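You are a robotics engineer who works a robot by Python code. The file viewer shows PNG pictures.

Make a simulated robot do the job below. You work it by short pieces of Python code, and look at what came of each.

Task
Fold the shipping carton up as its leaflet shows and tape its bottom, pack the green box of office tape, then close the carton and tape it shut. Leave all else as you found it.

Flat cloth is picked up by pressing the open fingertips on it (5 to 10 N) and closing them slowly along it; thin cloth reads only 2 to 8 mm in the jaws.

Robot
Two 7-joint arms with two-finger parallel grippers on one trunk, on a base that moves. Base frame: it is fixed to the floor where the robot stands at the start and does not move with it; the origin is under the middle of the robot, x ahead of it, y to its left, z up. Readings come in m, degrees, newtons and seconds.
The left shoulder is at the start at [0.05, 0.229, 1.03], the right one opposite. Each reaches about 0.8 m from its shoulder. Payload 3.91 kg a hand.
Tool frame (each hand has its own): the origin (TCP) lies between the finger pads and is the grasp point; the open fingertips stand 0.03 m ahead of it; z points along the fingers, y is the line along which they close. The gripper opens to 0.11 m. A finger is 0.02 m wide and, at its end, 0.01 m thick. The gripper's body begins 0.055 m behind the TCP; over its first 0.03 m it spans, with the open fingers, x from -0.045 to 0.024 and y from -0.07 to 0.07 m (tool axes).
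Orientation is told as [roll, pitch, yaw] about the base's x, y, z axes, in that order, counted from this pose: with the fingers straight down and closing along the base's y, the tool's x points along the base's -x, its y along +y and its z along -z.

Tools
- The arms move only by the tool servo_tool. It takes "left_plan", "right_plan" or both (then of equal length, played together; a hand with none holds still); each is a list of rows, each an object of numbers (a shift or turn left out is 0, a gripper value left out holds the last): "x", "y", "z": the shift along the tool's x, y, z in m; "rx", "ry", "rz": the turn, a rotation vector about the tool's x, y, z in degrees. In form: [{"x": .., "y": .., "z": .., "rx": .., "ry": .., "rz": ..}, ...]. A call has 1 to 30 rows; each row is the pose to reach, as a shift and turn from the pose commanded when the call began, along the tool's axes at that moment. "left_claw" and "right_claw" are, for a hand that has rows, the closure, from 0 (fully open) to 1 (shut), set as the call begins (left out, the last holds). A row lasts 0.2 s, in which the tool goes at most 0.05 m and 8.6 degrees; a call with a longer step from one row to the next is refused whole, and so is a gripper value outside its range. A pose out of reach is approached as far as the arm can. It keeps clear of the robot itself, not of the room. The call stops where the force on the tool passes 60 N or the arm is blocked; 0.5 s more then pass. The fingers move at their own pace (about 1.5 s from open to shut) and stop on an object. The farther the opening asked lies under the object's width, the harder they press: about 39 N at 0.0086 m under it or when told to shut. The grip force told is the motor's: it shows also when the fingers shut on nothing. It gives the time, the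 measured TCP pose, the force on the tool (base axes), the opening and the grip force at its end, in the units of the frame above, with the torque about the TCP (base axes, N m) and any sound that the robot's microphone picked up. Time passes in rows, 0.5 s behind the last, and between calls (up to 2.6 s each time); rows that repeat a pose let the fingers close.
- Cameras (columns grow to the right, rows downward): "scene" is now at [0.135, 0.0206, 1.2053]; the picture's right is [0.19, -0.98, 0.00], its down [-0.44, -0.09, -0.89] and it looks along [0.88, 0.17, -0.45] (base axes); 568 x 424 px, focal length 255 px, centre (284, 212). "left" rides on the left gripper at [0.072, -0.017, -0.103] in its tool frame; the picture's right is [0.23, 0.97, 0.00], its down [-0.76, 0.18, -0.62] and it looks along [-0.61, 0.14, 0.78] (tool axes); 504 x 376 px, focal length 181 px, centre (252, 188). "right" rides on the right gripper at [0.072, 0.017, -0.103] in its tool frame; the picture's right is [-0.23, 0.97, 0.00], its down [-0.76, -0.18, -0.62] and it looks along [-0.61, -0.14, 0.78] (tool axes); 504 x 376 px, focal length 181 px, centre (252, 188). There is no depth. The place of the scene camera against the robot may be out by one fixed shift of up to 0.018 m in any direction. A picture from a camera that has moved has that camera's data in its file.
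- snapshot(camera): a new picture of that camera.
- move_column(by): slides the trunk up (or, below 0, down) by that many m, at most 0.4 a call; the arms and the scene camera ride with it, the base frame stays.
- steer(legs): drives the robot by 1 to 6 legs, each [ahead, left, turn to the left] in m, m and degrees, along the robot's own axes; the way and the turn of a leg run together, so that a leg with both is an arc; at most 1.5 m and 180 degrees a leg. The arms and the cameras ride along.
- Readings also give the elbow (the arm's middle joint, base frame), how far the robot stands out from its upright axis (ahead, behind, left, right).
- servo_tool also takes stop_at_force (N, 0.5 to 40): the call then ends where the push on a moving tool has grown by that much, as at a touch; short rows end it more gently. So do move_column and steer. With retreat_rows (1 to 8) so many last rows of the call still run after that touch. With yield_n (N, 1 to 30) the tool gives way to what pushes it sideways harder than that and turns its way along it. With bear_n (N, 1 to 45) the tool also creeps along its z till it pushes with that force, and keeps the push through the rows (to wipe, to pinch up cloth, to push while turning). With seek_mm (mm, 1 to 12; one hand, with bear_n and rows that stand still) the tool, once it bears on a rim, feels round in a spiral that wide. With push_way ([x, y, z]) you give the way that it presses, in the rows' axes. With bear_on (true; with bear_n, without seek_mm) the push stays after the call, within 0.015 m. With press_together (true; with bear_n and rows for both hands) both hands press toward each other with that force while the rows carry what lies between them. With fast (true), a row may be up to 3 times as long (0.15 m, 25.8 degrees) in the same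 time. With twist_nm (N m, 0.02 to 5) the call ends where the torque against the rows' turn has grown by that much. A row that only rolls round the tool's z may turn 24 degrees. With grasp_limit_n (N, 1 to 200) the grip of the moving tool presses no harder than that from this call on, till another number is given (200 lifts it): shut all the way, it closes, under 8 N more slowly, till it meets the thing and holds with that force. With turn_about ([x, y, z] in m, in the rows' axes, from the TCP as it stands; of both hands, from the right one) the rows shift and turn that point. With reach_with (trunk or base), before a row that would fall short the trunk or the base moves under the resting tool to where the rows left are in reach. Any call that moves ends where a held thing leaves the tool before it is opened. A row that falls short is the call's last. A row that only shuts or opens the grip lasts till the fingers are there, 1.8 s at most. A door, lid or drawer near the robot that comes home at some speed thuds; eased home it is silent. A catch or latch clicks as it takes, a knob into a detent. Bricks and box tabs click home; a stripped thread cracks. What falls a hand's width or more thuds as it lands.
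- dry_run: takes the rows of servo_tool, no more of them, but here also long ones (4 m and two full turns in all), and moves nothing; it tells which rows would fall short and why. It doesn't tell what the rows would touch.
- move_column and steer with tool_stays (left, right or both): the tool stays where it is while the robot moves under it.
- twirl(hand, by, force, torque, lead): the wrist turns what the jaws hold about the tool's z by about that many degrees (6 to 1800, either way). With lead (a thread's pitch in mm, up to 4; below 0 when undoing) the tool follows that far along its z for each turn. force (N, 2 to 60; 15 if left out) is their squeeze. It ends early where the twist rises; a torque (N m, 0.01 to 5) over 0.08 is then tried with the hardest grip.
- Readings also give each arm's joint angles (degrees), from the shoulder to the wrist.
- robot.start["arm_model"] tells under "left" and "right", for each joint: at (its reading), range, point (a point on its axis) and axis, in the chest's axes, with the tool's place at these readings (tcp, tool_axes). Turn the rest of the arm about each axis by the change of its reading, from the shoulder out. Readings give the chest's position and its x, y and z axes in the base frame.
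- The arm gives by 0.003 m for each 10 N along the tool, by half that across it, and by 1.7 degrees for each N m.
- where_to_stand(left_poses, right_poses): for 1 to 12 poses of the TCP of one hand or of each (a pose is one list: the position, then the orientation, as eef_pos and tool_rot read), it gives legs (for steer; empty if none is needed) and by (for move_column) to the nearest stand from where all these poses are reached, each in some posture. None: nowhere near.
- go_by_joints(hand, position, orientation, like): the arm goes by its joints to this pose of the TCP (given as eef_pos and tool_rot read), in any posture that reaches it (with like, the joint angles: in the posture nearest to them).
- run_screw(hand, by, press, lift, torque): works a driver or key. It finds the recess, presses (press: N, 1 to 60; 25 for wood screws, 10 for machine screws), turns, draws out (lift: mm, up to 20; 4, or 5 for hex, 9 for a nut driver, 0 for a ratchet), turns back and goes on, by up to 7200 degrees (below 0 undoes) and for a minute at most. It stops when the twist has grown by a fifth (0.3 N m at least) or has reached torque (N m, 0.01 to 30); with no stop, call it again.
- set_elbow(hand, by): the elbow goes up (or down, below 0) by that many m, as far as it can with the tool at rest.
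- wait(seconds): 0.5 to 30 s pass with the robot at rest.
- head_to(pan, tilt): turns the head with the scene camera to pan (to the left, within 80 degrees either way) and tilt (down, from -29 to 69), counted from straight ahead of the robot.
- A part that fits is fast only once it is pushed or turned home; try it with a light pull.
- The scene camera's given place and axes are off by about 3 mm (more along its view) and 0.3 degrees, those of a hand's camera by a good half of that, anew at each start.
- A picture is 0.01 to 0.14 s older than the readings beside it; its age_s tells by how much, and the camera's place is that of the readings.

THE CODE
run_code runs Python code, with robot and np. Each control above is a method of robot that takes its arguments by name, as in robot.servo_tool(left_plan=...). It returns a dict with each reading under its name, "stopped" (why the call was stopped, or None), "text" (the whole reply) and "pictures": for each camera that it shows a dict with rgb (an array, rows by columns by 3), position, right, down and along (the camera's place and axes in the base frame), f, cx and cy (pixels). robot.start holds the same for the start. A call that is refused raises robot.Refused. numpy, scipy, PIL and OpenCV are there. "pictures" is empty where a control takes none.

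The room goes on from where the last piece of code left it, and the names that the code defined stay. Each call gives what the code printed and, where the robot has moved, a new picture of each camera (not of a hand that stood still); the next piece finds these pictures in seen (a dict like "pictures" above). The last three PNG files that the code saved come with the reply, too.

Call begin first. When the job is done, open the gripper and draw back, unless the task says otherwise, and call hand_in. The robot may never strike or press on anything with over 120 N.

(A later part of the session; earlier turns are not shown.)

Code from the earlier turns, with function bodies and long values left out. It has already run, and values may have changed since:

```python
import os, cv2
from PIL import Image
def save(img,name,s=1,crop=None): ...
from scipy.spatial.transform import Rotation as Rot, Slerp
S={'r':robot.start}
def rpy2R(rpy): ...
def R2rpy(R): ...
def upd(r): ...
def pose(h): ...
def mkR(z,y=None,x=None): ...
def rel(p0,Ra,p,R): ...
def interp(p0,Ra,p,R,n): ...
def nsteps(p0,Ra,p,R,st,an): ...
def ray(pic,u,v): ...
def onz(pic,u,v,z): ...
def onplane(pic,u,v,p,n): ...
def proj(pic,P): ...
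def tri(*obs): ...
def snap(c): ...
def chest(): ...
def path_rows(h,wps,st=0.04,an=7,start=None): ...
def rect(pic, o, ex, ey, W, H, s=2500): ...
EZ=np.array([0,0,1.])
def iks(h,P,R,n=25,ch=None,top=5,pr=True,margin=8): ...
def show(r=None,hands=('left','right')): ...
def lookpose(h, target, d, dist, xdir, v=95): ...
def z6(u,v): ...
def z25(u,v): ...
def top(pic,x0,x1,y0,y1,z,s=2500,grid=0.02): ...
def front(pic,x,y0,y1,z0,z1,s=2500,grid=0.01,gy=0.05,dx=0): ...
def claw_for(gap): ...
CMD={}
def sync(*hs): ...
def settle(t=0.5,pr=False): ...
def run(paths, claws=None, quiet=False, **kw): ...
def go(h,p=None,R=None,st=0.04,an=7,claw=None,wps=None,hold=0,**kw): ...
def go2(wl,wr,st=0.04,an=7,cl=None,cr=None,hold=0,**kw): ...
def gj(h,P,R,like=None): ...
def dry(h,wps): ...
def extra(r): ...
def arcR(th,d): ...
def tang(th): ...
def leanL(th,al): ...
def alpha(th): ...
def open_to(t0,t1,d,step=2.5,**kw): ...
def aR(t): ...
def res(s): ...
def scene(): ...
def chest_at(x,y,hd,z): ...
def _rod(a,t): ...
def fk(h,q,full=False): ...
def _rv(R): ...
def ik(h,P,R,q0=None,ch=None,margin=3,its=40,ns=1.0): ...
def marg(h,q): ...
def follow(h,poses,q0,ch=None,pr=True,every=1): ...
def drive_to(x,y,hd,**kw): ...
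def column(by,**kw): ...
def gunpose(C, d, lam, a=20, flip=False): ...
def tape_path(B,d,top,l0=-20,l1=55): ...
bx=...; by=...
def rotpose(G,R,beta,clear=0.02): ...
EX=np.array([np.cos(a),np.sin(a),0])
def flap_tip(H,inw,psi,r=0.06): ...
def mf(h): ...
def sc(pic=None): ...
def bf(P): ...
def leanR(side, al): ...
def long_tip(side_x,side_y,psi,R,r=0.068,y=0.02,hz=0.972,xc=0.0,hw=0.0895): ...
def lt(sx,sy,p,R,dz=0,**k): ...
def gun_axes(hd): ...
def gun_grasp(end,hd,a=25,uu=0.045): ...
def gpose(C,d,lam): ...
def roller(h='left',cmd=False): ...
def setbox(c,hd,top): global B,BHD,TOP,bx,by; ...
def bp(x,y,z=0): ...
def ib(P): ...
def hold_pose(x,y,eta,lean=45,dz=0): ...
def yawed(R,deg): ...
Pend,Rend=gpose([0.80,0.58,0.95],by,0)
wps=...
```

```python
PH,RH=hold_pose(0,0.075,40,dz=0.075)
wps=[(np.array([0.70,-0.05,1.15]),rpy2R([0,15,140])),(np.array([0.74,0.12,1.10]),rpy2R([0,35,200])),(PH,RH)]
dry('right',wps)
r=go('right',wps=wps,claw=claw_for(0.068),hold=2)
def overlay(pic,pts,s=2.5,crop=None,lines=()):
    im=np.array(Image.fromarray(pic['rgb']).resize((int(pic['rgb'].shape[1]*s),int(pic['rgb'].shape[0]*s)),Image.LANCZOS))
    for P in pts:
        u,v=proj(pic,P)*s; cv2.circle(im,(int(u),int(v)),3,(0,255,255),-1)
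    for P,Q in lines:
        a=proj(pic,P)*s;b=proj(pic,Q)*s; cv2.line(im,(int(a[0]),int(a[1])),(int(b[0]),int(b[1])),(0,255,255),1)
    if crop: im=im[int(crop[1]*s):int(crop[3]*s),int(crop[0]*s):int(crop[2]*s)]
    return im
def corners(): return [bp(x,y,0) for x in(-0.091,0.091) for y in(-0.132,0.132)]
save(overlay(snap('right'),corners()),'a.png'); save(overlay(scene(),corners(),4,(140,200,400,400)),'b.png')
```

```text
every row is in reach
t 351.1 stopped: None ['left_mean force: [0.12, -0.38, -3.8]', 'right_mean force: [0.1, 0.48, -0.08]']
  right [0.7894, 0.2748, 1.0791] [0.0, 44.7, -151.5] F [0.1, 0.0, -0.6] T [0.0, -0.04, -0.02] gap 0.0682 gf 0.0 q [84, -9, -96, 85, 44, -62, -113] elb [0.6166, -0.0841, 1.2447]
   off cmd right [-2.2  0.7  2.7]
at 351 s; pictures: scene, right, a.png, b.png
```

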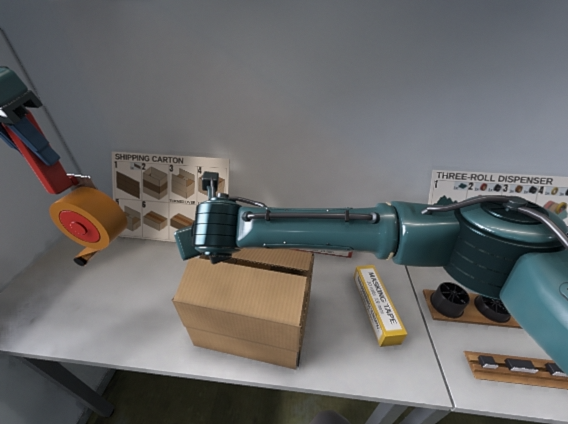

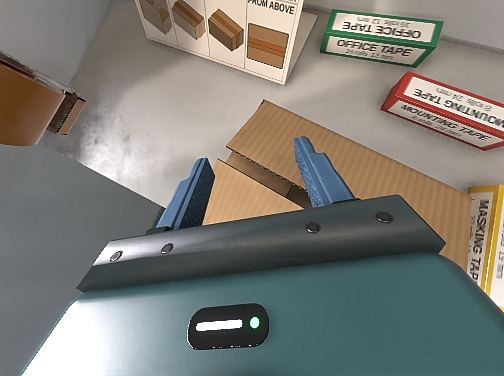

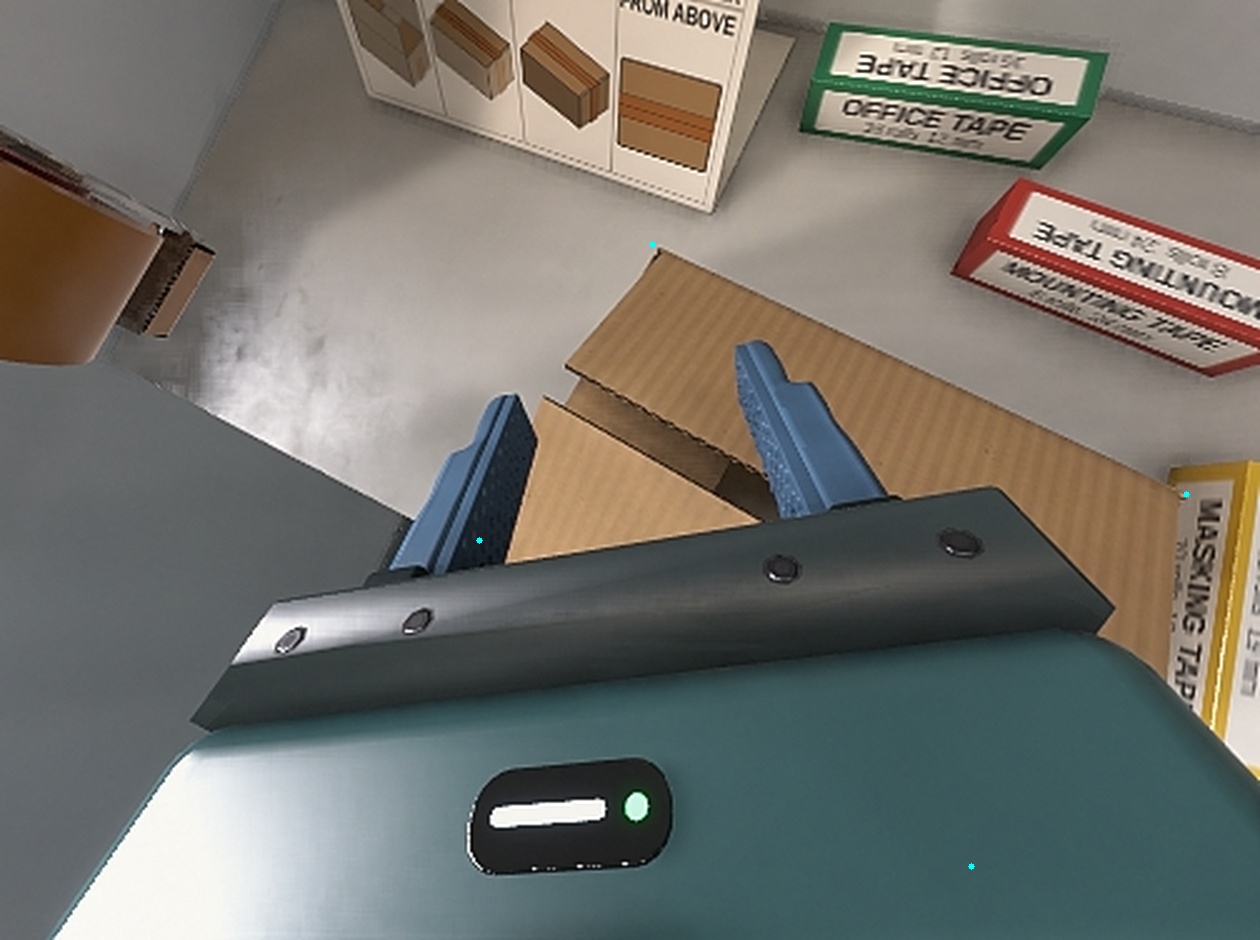

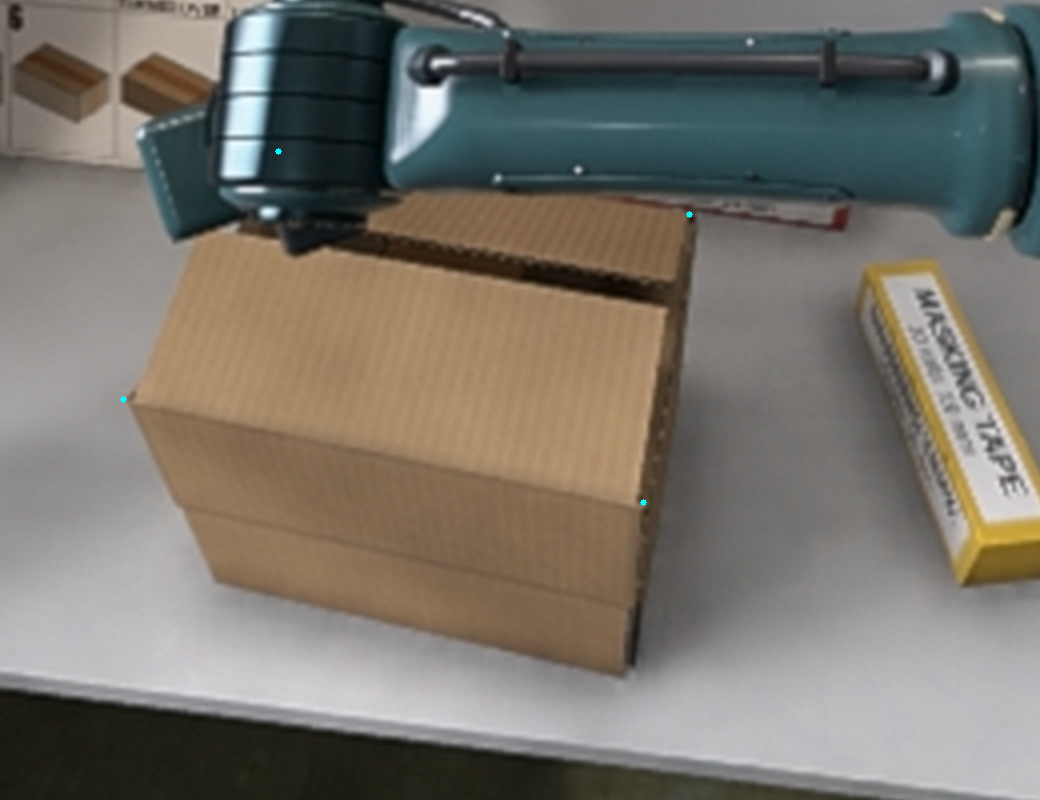

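```python
r=upd(robot.set_elbow(hand='right',by=-0.12)); show(r,('right',))
PH,RH=hold_pose(0,0.075,40,dz=0.0)
r=go('right',PH+[0,0,0.008],RH,st=0.005,hold=3)
for dz in (0.002,-0.002,-0.005,-0.008):
    r=go('right',PH+[0,0,dz],RH,st=0.002,hold=3,quiet=True); print(dz,mf('right'),pose('right')[0]-PH)
    if mf('right')[2]>13: break
save(overlay(snap('right'),corners()),'a.png')
```

```text
t 352.4 stopped: None []
  right [0.7898, 0.2748, 1.0788] [0.0, 44.6, -151.5] F [0.3, 1.2, 0.1] T [0.02, 0.02, -0.01] gap 0.0682 gf 0.0 q [57, -12, -70, 85, 22, -77, -138] elb [0.5749, -0.0581, 1.1203]
t 355.9 stopped: None ['left_mean force: [-0.23, -0.32, -4.13]', 'right_mean force: [0.85, -0.16, 4.51]']
  right [0.791, 0.273, 1.0121] [0.1, 45.2, -151.6] F [0.9, 0.3, 4.3] T [0.01, -0.05, 0.0] gap 0.0684 gf 0.0 q [51, -11, -74, 81, 17, -69, -136] elb [0.5556, -0.0633, 1.0927]
   off cmd right [-0.6 -1.1  2.7]
0.002 [ 1.32 -0.33  6.09] [-0.0013 -0.0012  0.0036]
-0.002 [ 0.41 -1.75  6.44] [-0.001  -0.0001  0.0015]
-0.005 [ 0.26 -1.69  9.27] [-0.0023 -0.0003  0.0011]
-0.008 [ 0.18 -0.58 14.07] [-0.0025  0.0009  0.0005]
at 361 s; pictures: scene, right, a.png
```

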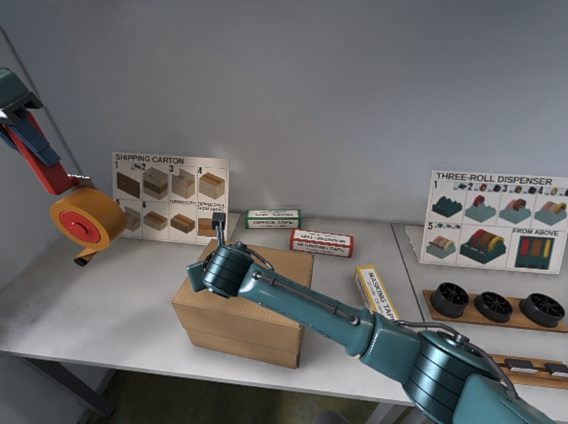

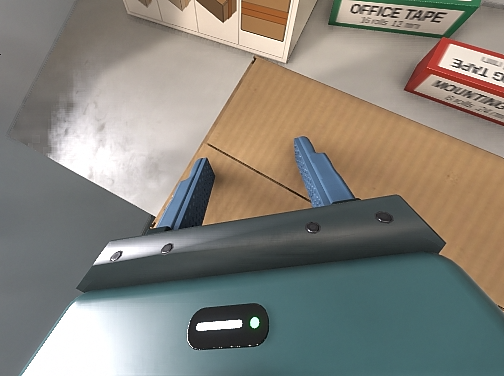

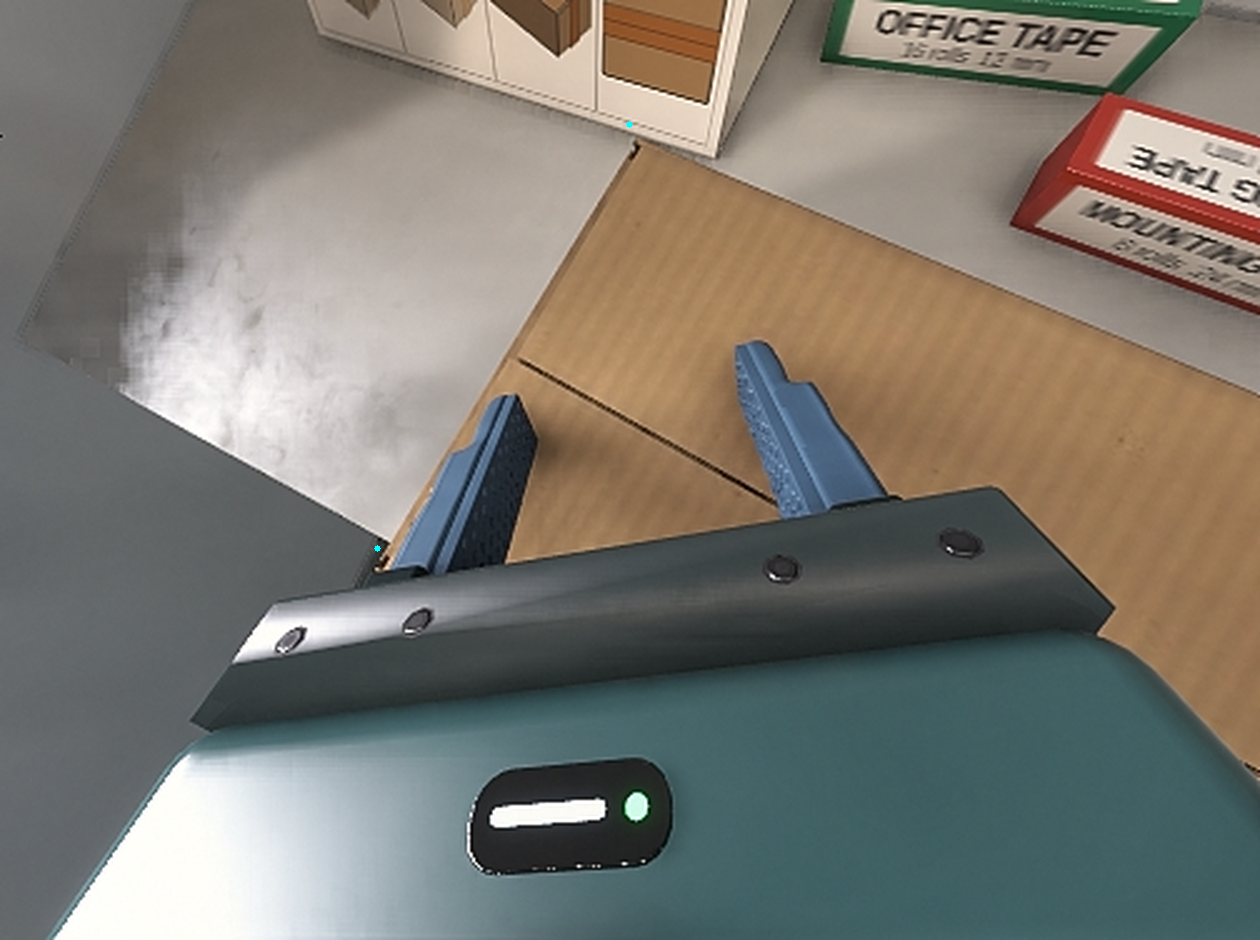

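```python
r=upd(robot.set_elbow(hand='right',by=-0.06)); show(r,('right',))
sR=snap('right')
print([np.round(ib(onz(sR,u/2.5,v/2.5,TOP)),4) for u,v in ((520,360),(772,500),(638,143),(1250,765),(1259,393))])
wps=[gpose(bp(0.11,0.25,0.06),by,10),gpose(bp(0.11,0.0,0.06),by,10),gpose(bp(0.09,-0.12,0.06),by,0),gpose(bp(0.0,-0.175,0.03),by,-5),gpose(bp(0.0,-0.165,-0.05),by,-5)]
o=follow('left',wps,S['r']['left_joint angles'])
dry('left',wps)
```

```text
t 361.9 stopped: None []
  right [0.7909, 0.2752, 1.0011] [0.1, 45.9, -151.4] F [-0.6, -0.4, 12.5] T [0.11, -0.19, -0.01] gap 0.0685 gf 0.0 q [33, -18, -57, 81, 2, -70, -156] elb [0.4928, -0.0141, 1.039]
[array([-0.0057,  0.1214,  0.    ]), array([-0.0052,  0.0212,  0.    ]), array([0.085 , 0.1255, 0.    ]), array([-0.0045, -0.1151,  0.    ]), array([ 0.0875, -0.0771,  0.    ])]
   [ 100   51  -67   57   87 -103    9] m11 e0 a0 elb [0.65 0.54 1.32] wr [0.91 0.49 1.46]
   [100  33 -70  75  89 -99  45] m16 e0 a0 elb [0.69 0.45 1.33] wr [0.86 0.24 1.46]
   [ 106    8  -79   65   86 -101   58] m13 e0 a0 elb [0.7  0.32 1.37] wr [0.8  0.05 1.46]
   [ 108    0  -83   78   91 -102   77] m12 e0 a0 elb [0.69 0.28 1.37] wr [ 0.69 -0.02  1.43]
   [101   3 -90  85  86 -95  81] m20 e0 a0 elb [0.7  0.29 1.34] wr [ 0.69 -0.01  1.35]
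every row is in reach
at 362 s; pictures: scene
```

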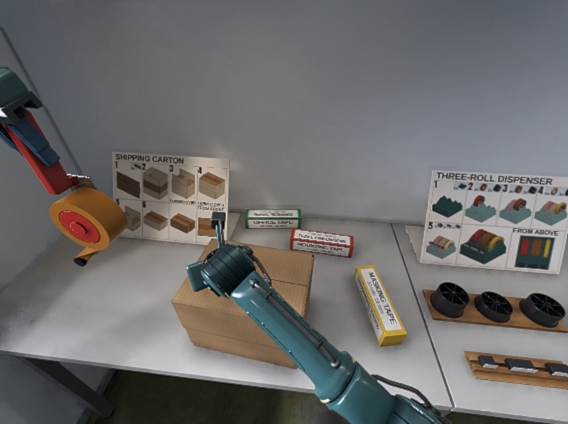

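```python
setbox(bp(-0.004,-0.004),BHD,TOP)
wps=[gpose(bp(0.115,0.25,0.06),by,10),gpose(bp(0.115,0.0,0.06),by,10),gpose(bp(0.09,-0.12,0.06),by,0),gpose(bp(0.0,-0.175,0.03),by,-8)]
r=go('left',wps=wps,st=0.025,an=5,hold=2); print(ib(roller()))
r=go('left',*gpose(bp(0.0,-0.165,-0.055),by,-8),st=0.015,hold=4); print(ib(roller()))
F0=mf('left'); print(F0)
def look(crop=(230,200,400,370),s=5):
    p=scene(); save(p,'a.png',s,crop); return p
look(); save(overlay(snap('left'),corners()+[bp(0,-0.132),roller()+0.025*-bx],5,(180,0,400,150)),'b.png')
```

```text
t 369.1 stopped: None ['left_mean force: [0.09, 0.07, -3.94]', 'right_mean force: [-0.01, -0.14, 11.73]']
  left [0.7333, -0.03, 1.2449] [8.2, -14.1, -13.8] F [0.2, 0.3, -4.2] T [0.01, 0.05, -0.01] gap 0.0219 gf 38.6 q [109, -5, -86, 73, 92, -103, 76] elb [0.6753, 0.2513, 1.3808]
   off cmd left [-1.6 -2.4  1.5]
[-0.0018 -0.1784  0.0314]
t 371.4 stopped: None ['left_mean force: [0.01, 0.17, -4.0]', 'right_mean force: [0.11, 0.58, 11.97]']
  left [0.7357, -0.0196, 1.1593] [8.2, -14.1, -13.8] F [1.1, 0.7, -4.0] T [-0.01, 0.02, -0.02] gap 0.0219 gf 38.8 q [101, -2, -91, 81, 86, -96, 82] elb [0.6931, 0.2643, 1.3356]
   off cmd left [-1.3 -1.8  0.9]
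[-0.0015 -0.1677 -0.0542]
[ 0.01  0.17 -4.  ]
at 371 s; pictures: scene, left, a.png, b.png
```

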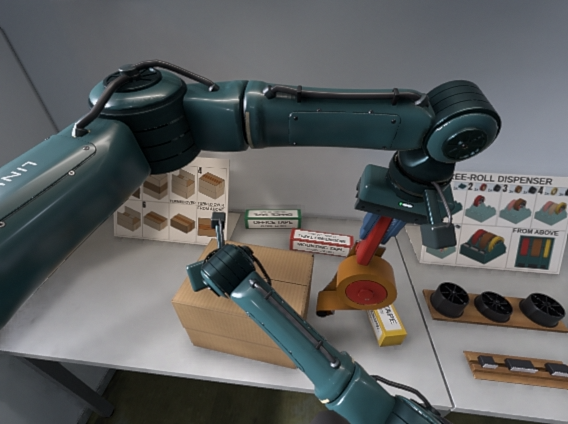

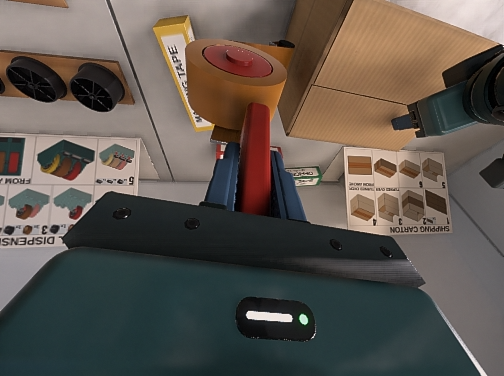

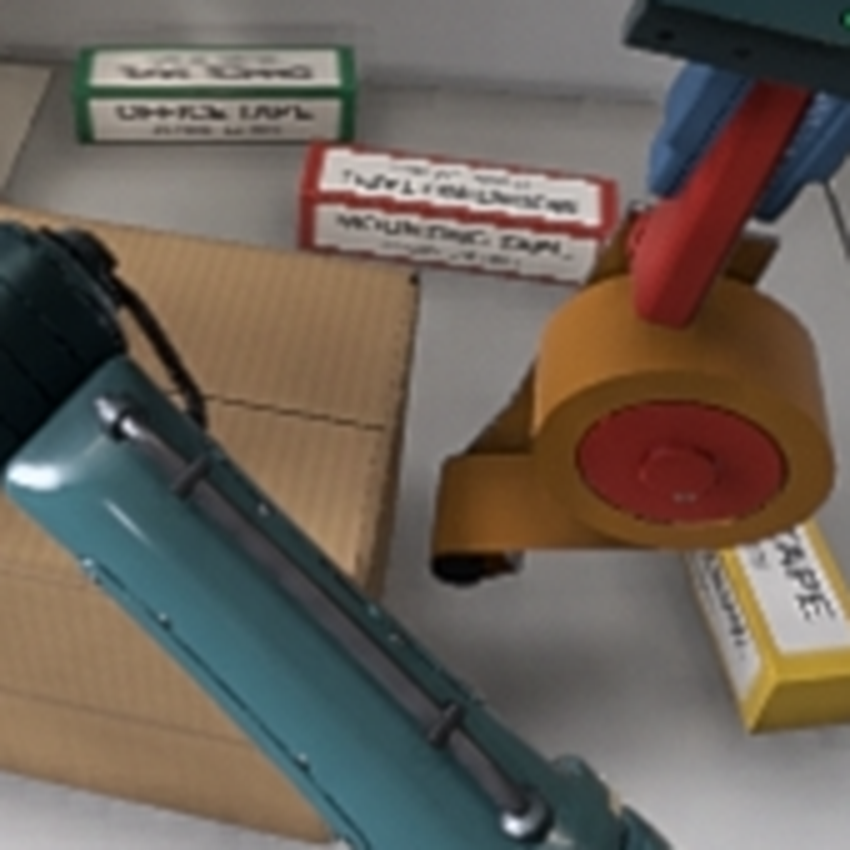

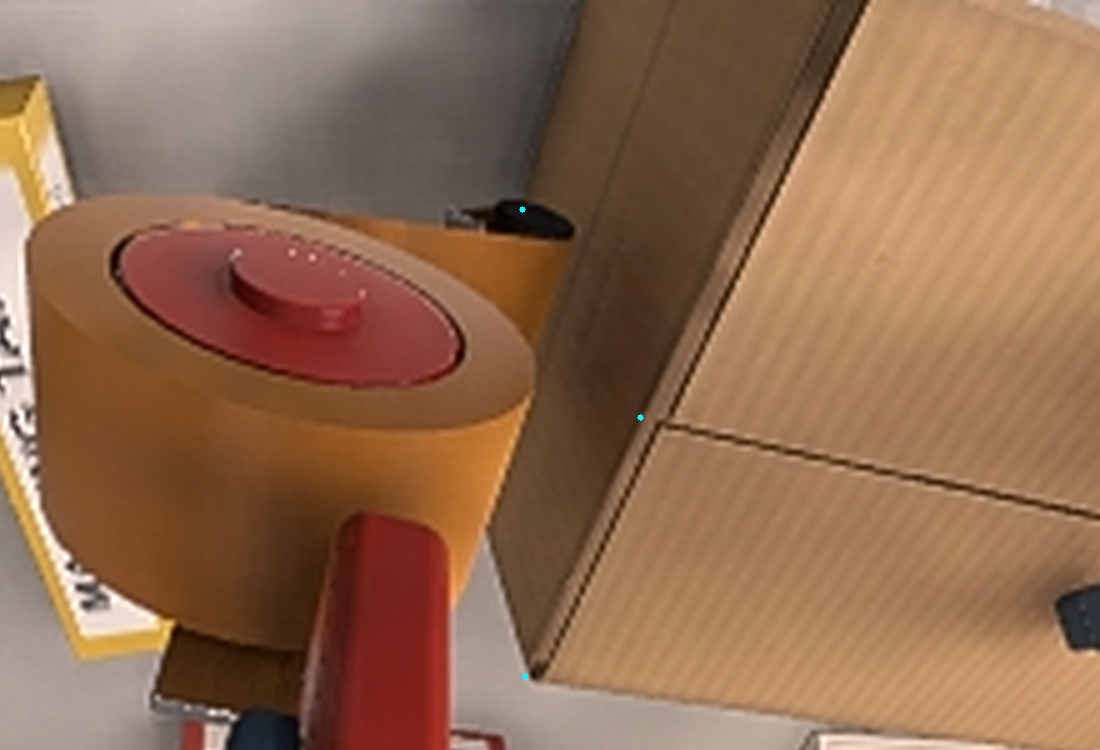

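```python
def fb(h='left'):
    F=mf(h)-(F0 if h=='left' else 0); return np.array([F@bx,F@by,F[2]])
GS=dict(y=-0.165,z=-0.055,l=-8,x=0.0)
def gmove(y=None,z=None,l=None,x=None,st=0.004,an=2,hold=3,pr=True):
    for k,v in (('y',y),('z',z),('l',l),('x',x)):
        if v is not None: GS[k]=v
    # rotate about the roller: interpolate in roller coordinates
    C0=roller(cmd=True); l0=GS.get('lp',GS['l']); C1=bp(GS['x'],GS['y'],GS['z'])
    n=max(1,int(np.ceil(np.linalg.norm(C1-C0)/st)),int(np.ceil(abs(GS['l']-l0)/an)))
    ps=[gpose(C0+(C1-C0)*t,by,l0+(GS['l']-l0)*t) for t in np.arange(1,n+1)/n]; ps+=[ps[-1]]*hold
    GS['lp']=GS['l']
    r=run({'left':ps},quiet=True)
    ex=[e for e in extra(r) if 'mean force' not in e]
    if pr: print('cmd y%.4f z%.4f l%d'%(GS['y'],GS['z'],GS['l']),'roller',np.round(ib(roller())*1000,1),'FL',np.round(fb(),1),'T',S['r']['left_torque'],'FR',np.round(fb('right'),1),ex)
    return fb()
gmove(y=-0.152)
for i in range(14):
    F=gmove(y=GS['y']+0.002)
    if F[1]<-4: break
look(); save(snap('left'),'b.png',5,(180,0,400,150))
```

```text
cmd y-0.1520 z-0.0550 l-8 roller [  -1.7 -155.3  -55.9] FL [ 0.2 -0.4  0.1] T [0.03, -0.02, 0.03] FR [-0.4 -0.1 12.3] []
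cmd y-0.1500 z-0.0550 l-8 roller [  -1.8 -151.2  -56.1] FL [ 0.3 -0.5 -0.1] T [0.01, -0.01, -0.01] FR [-0.5 -0.2 11.8] []
cmd y-0.1480 z-0.0550 l-8 roller [  -1.6 -150.   -56.6] FL [-0.1 -0.  -0.5] T [0.03, 0.0, 0.01] FR [-0.2 -0.3 11.8] []
cmd y-0.1460 z-0.0550 l-8 roller [  -2.7 -148.1  -55.3] FL [-0.   0.2 -0.4] T [0.04, 0.02, 0.01] FR [ 0.2 -0.1 12.2] []
cmd y-0.1440 z-0.0550 l-8 roller [  -3.3 -146.8  -55.3] FL [ 0.1 -1.  -0.1] T [-0.28, 0.1, 0.03] FR [ 0.1  0.2 11.9] []
cmd y-0.1420 z-0.0550 l-8 roller [  -2.9 -147.   -56.2] FL [-0.2 -2.9 -0.2] T [-0.55, 0.14, 0.02] FR [ 0.   0.1 12. ] []
cmd y-0.1400 z-0.0550 l-8 roller [  -2.  -147.   -55.2] FL [-0.4 -3.4  0.4] T [-0.71, 0.18, -0.04] FR [-0.3  0.1 12. ] []
cmd y-0.1380 z-0.0550 l-8 roller [  -1.9 -145.6  -56.8] FL [-0.5 -5.   0.1] T [-0.94, 0.22, -0.11] FR [ 0.1  0.4 11.9] []
at 380 s; pictures: scene, left, a.png, b.png
```

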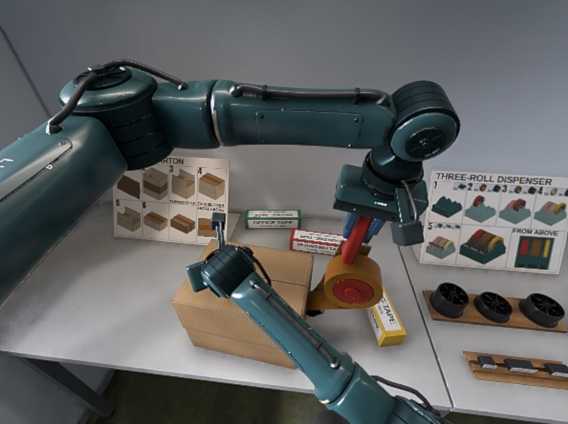

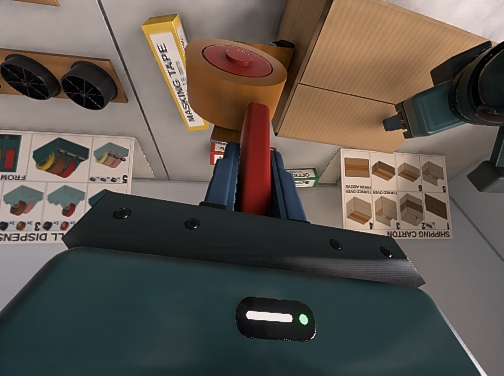

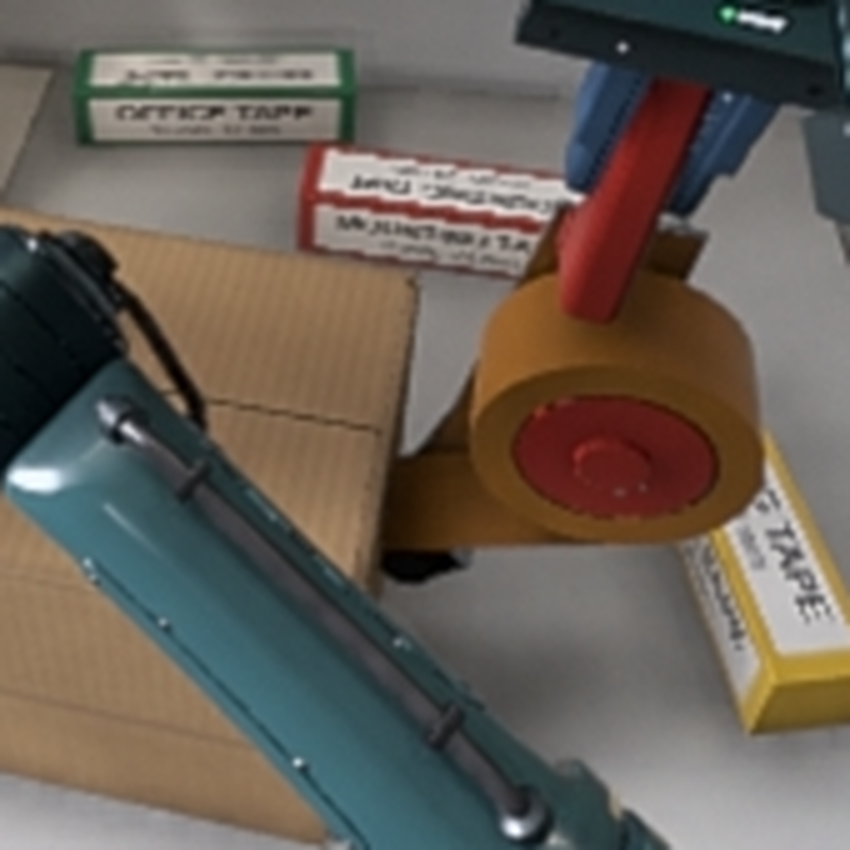

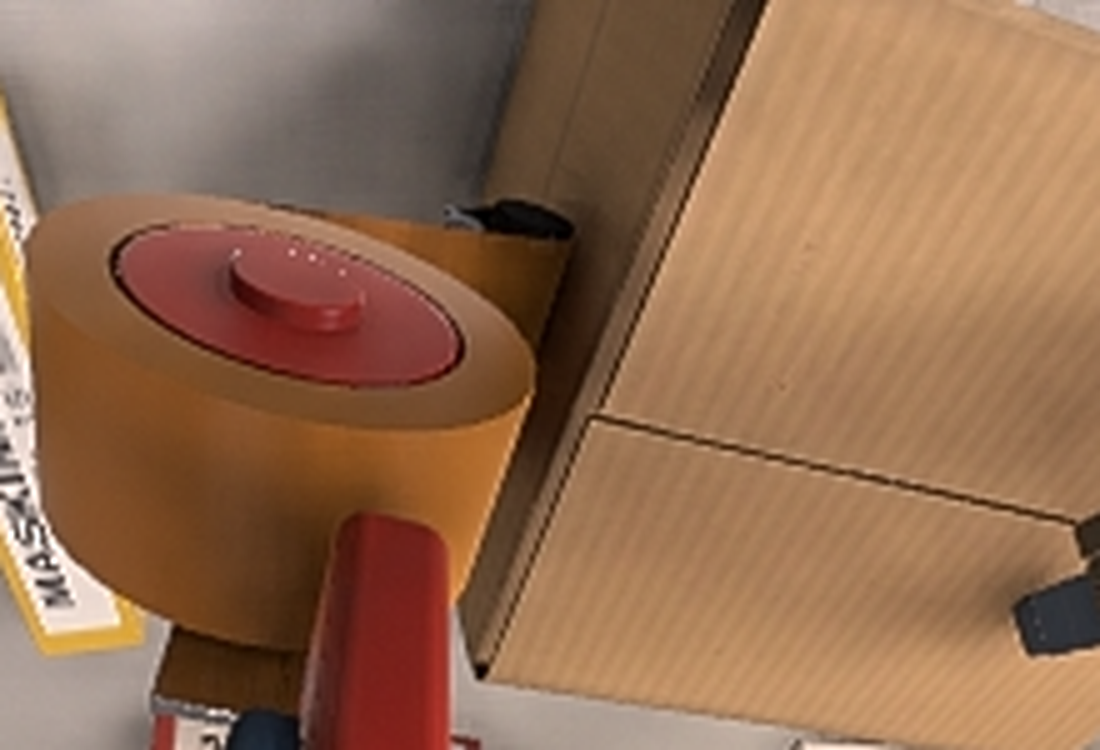

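```python
for z in (-0.048,-0.04,-0.03):
    F=gmove(z=z,st=0.002)
look((270,250,370,340),9); save(snap('left'),'b.png',8,(230,0,350,100))
```

```text
cmd y-0.1380 z-0.0480 l-8 roller [  -1.8 -147.2  -49.9] FL [-0.  -4.4 -0.8] T [-0.96, 0.25, -0.07] FR [ 0.3  0.2 11.3] ['heard: rip']
cmd y-0.1380 z-0.0400 l-8 roller [  -1.8 -147.6  -42. ] FL [-0.2 -4.1 -0.1] T [-0.92, 0.19, -0.07] FR [-0.1  0.1 11.7] []
cmd y-0.1380 z-0.0300 l-8 roller [  -2.9 -146.9  -33.1] FL [-0.2 -4.2 -0.5] T [-0.91, 0.25, -0.09] FR [ 0.1  0.2 11.6] []
at 385 s; pictures: scene, left, a.png, b.png
```

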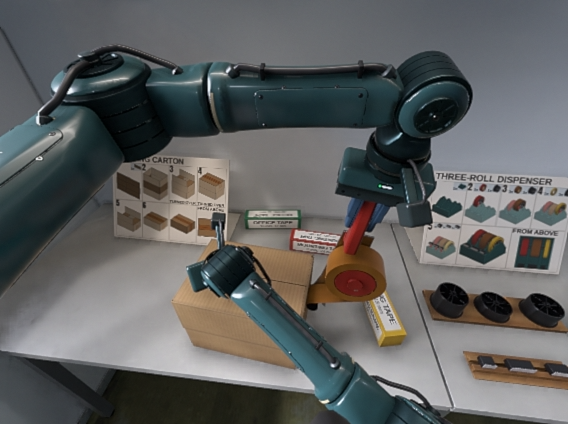

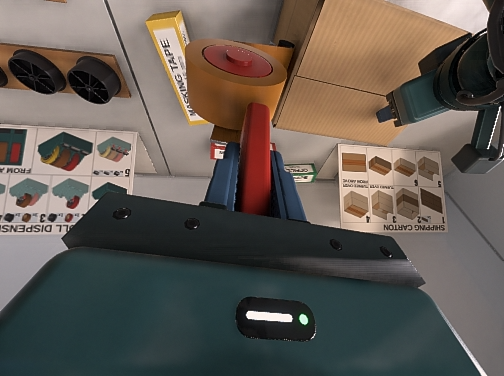

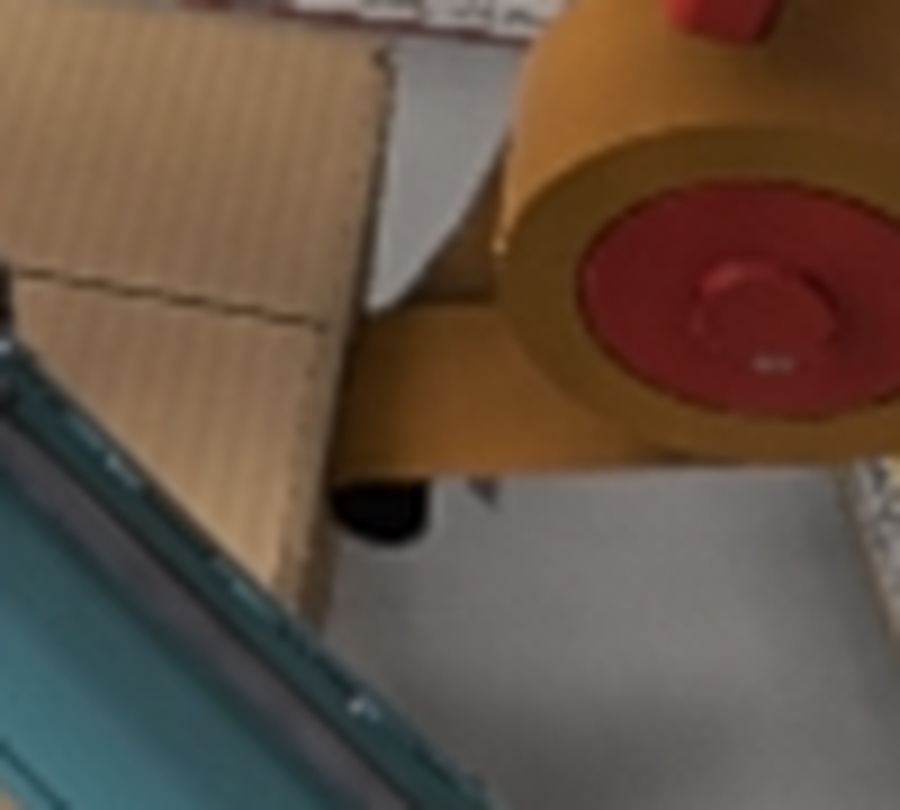

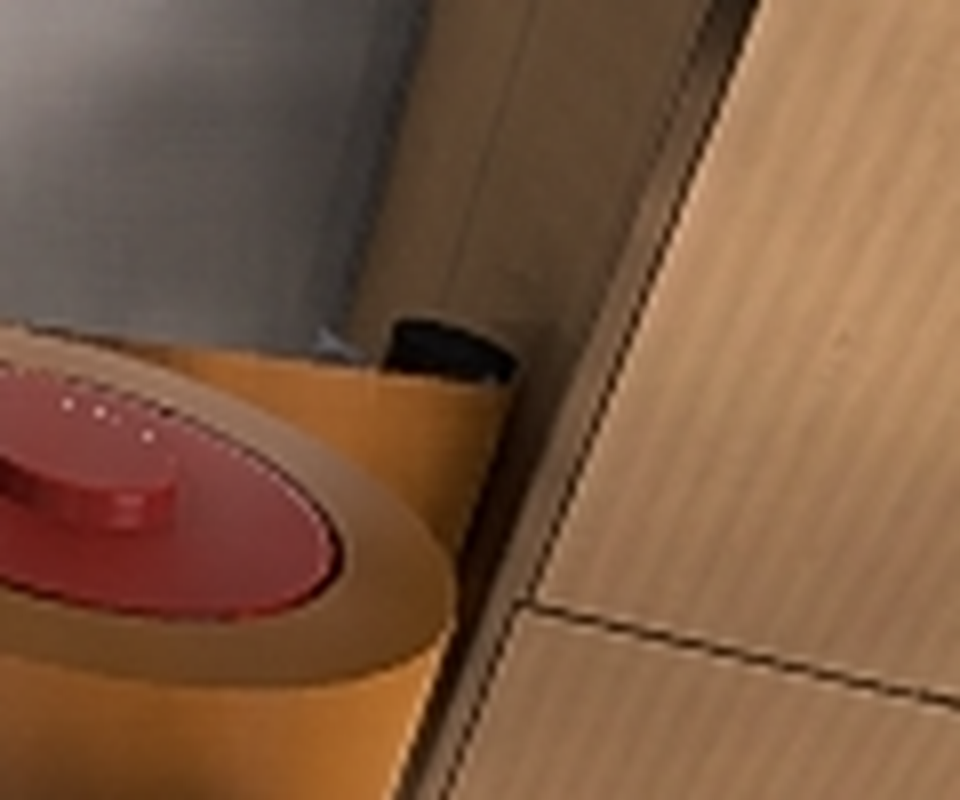

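```python
for y,z,l in ((-0.1375,-0.02,-8),(-0.1375,-0.01,-8),(-0.137,-0.003,-6),(-0.135,0.003,-4),(-0.132,0.007,-2),(-0.127,0.009,0),(-0.121,0.009,2)):
    F=gmove(y=y,z=z,l=l,st=0.002)
    if np.linalg.norm(F)>14: break
look((270,230,370,330),9); save(snap('left'),'b.png',6,(180,0,350,130))
```

```text
cmd y-0.1375 z-0.0200 l-8 roller [  -2.  -146.7  -21.5] FL [-0.1 -4.4 -0.5] T [-0.97, 0.2, -0.05] FR [-0.1 -0.2 11.9] ['heard: rip']
cmd y-0.1375 z-0.0100 l-8 roller [  -2.3 -147.   -11.8] FL [-0.1 -4.3 -0.6] T [-1.0, 0.25, -0.07] FR [-0.1  0.5 12. ] ['heard: rip']
cmd y-0.1370 z-0.0030 l-6 roller [  -0.2 -146.6   -4.3] FL [ 0.1 -4.5 -0.3] T [-0.94, 0.28, -0.05] FR [-0.4  0.4 12. ] []
cmd y-0.1350 z0.0030 l-4 roller [  -0.1 -143.4    2.3] FL [-0.2 -3.7  2.6] T [-0.75, 0.2, -0.06] FR [ 0.   0.4 11.5] ['heard: rip']
cmd y-0.1320 z0.0070 l-2 roller [  -0.4 -137.4    6.3] FL [ 0.2 -3.5  1.8] T [-0.64, 0.16, -0.08] FR [ 0.1 -0.  12. ] []
cmd y-0.1270 z0.0090 l0 roller [  -1.9 -123.1   12.1] FL [ 0.1 -1.9  6.6] T [0.15, 0.0, 0.02] FR [-0.3 -0.1 11.8] []
cmd y-0.1210 z0.0090 l2 roller [  -2.2 -120.2   11.4] FL [-0.1 -1.1  8. ] T [0.06, -0.06, 0.01] FR [-0.2  0.3 11.5] []
at 396 s; pictures: scene, left, a.png, b.png
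```

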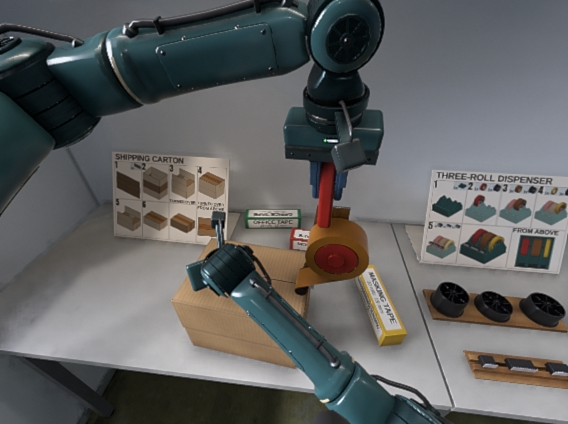

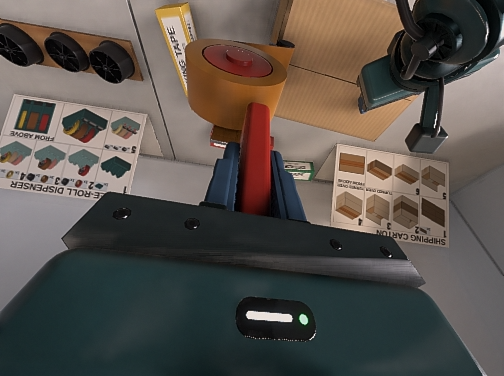

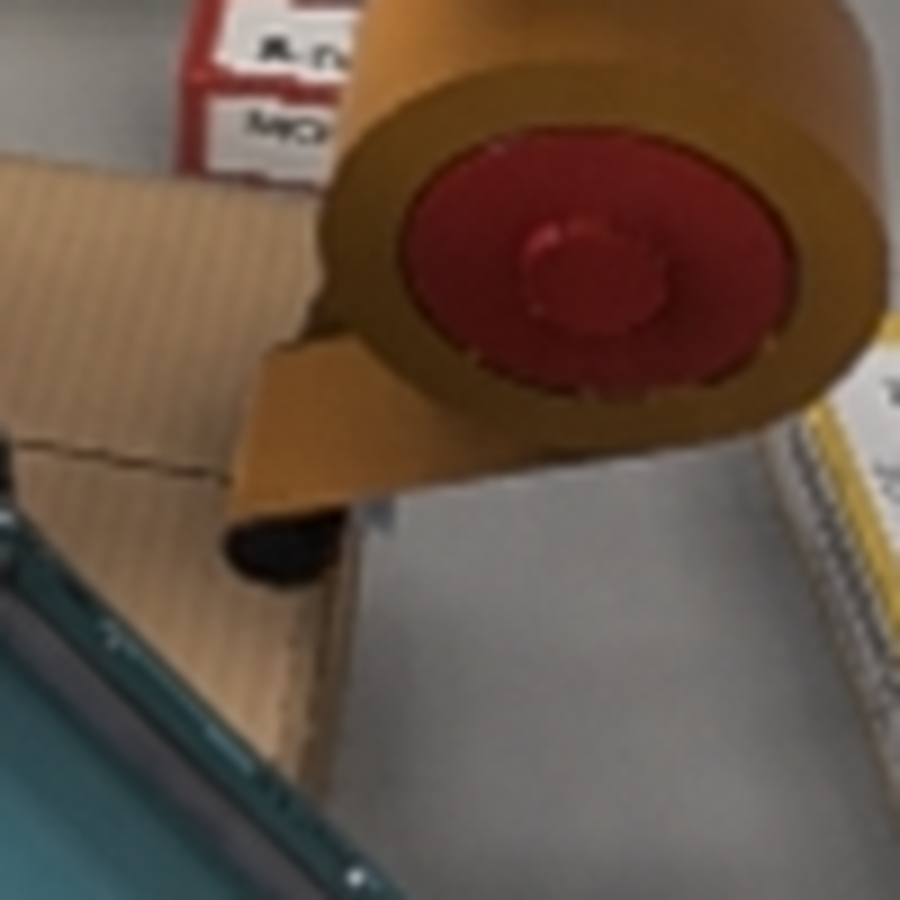

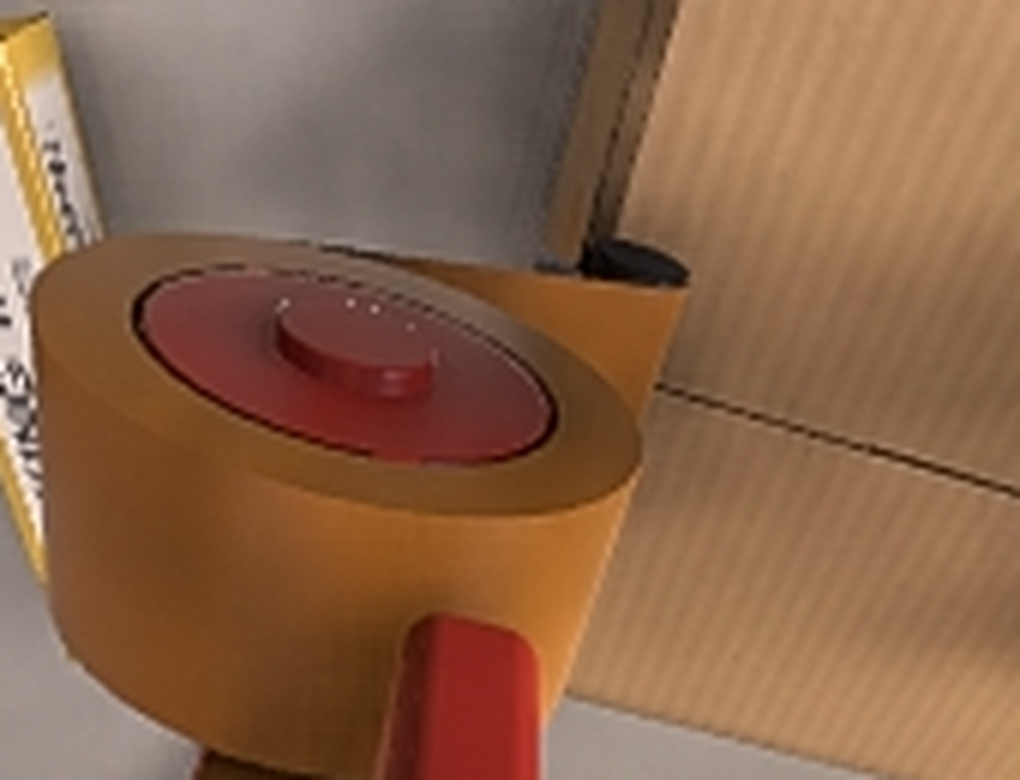

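```python
for y in (-0.105,-0.09,-0.075,-0.06):
    F=gmove(y=y,z=0.009,l=2,x=0.001,st=0.003)
    if abs(F[1])>5: break
look((230,200,380,330),7); save(snap('left'),'b.png',5,(180,0,400,150))
```

```text
cmd y-0.1050 z0.0090 l2 roller [  -1.2 -103.8   11.9] FL [-0.2 -0.9  7.1] T [0.11, 0.0, 0.02] FR [ 0.  -0.1 11.7] ['heard: rip']
cmd y-0.0900 z0.0090 l2 roller [ -1.7 -88.4  11.9] FL [ 0.  -0.8  7.2] T [0.09, -0.1, -0.02] FR [-0.2  0.1 11.8] []
cmd y-0.0750 z0.0090 l2 roller [ -0.3 -72.7  12. ] FL [ 0.1 -1.1  7. ] T [0.07, -0.05, -0.04] FR [ 0.7  0.  11.5] ['heard: rip']
cmd y-0.0600 z0.0090 l2 roller [ -0.4 -59.3  11.7] FL [-0.2 -1.3  7.5] T [0.06, -0.06, 0.0] FR [ 0.   0.4 11.6] ['heard: rip']
at 403 s; pictures: scene, left, a.png, b.png
```

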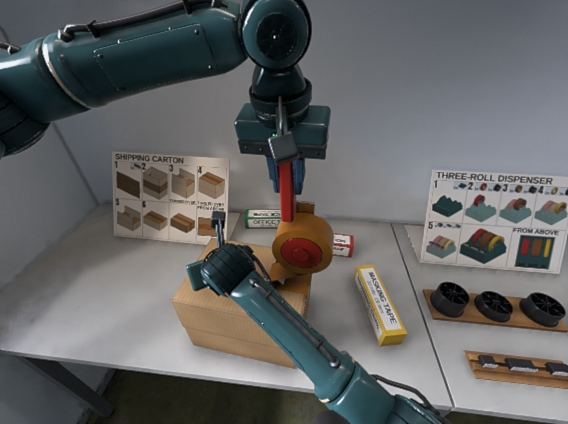

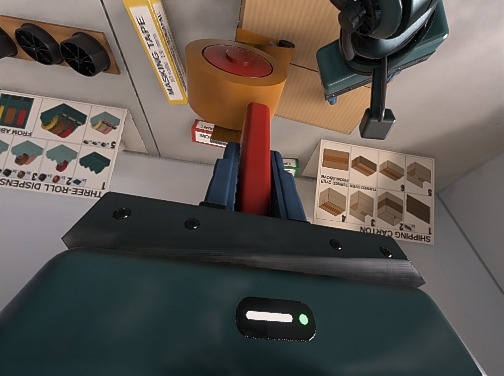

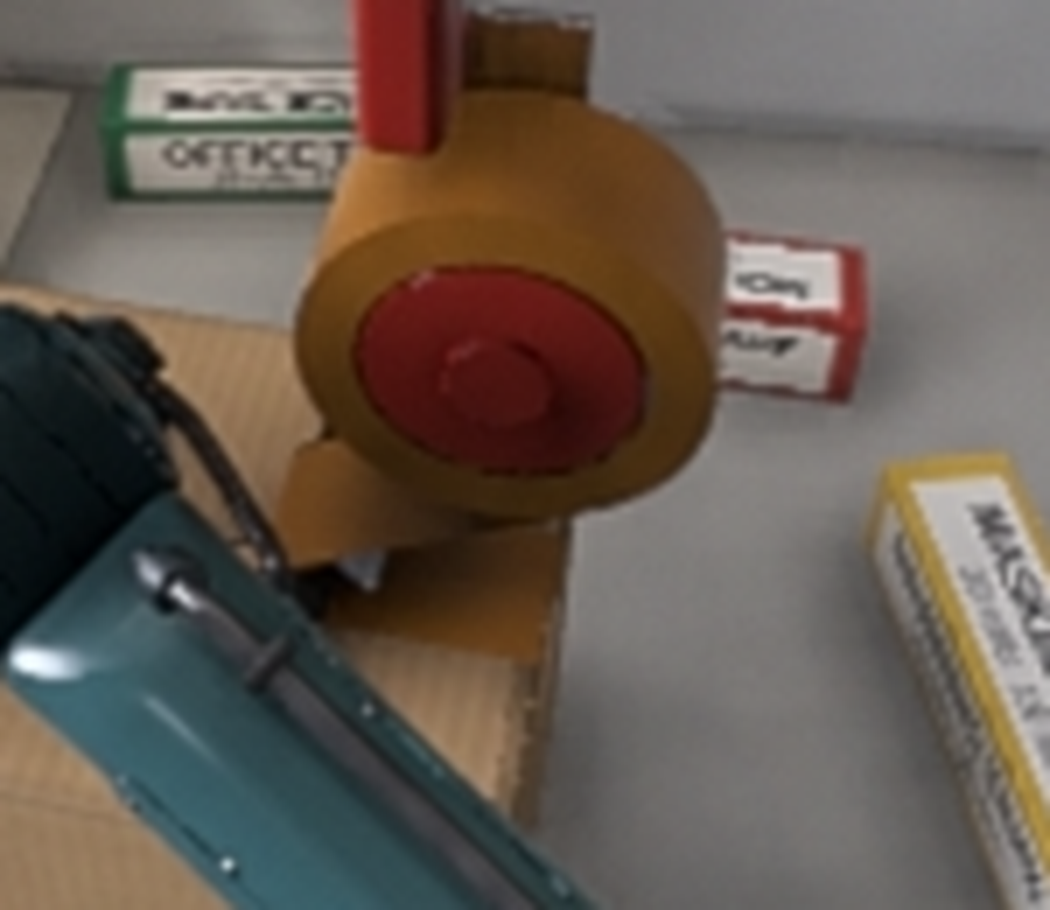

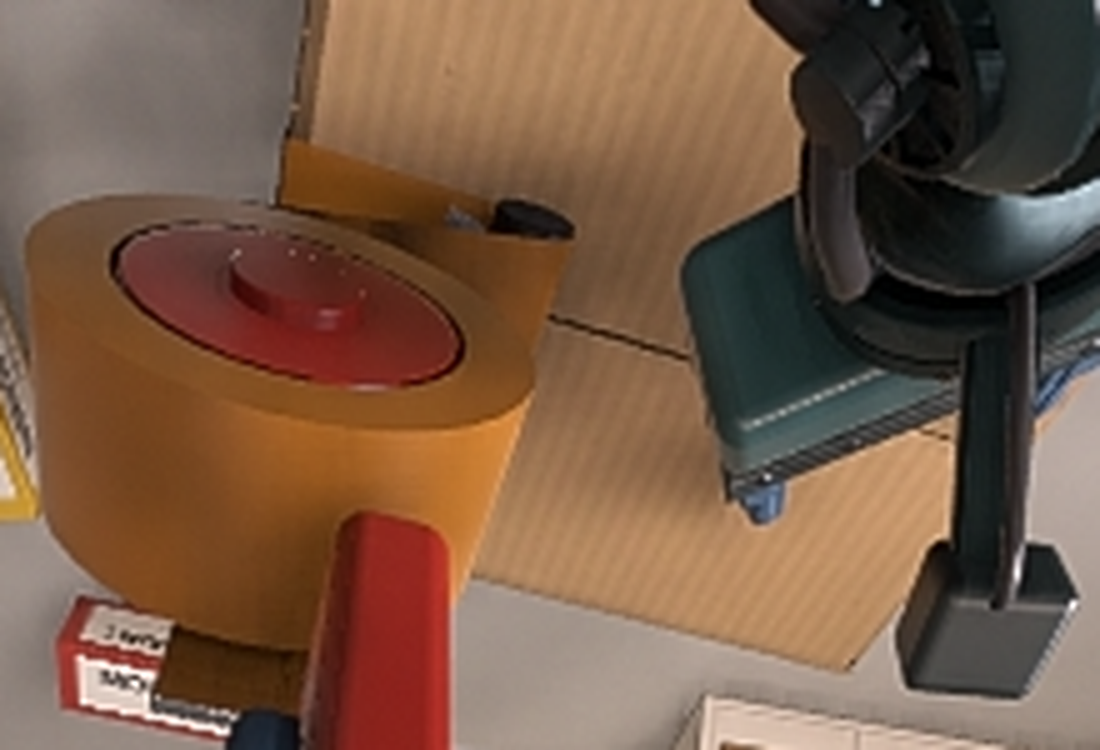

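```python
F=gmove(y=-0.045,st=0.003)
P2,R2=hold_pose(-0.060,0.0,18,dz=0)
wps=[(CMD['right'][0]+[0,0,0.02],CMD['right'][1]),(hold_pose(-0.06,0.06,30,dz=0.015)),(P2+[0,0,0.012],R2)]
dry('right',wps)
r=go('right',CMD['right'][0]+[0,0,0.022],st=0.003,hold=3); print(fb())
look((200,200,380,340),6); save(snap('right'),'b.png',2.5)
```

```text
cmd y-0.0450 z0.0090 l2 roller [ -0.8 -43.6  10.4] FL [-0.1 -1.   7.4] T [0.05, -0.04, 0.02] FR [-0.   0.2 12.1] []
every row is in reach
t 407.2 stopped: None ['left_mean force: [-0.52, -0.89, 4.81]', 'right_mean force: [-0.15, -0.34, -0.12]', 'heard: rip']
  right [0.7908, 0.2731, 1.0146] [0.0, 44.8, -151.7] F [-0.5, 0.0, 0.5] T [-0.01, 0.01, 0.0] gap 0.0685 gf 0.0 q [44, -13, -67, 82, 12, -71, -144] elb [0.5383, -0.0435, 1.0704]
   off cmd right [-0.8 -1.  -0.8]
[-0.304  -1.1455  8.81  ]
at 407 s; pictures: scene, right, left, a.png, b.png
```

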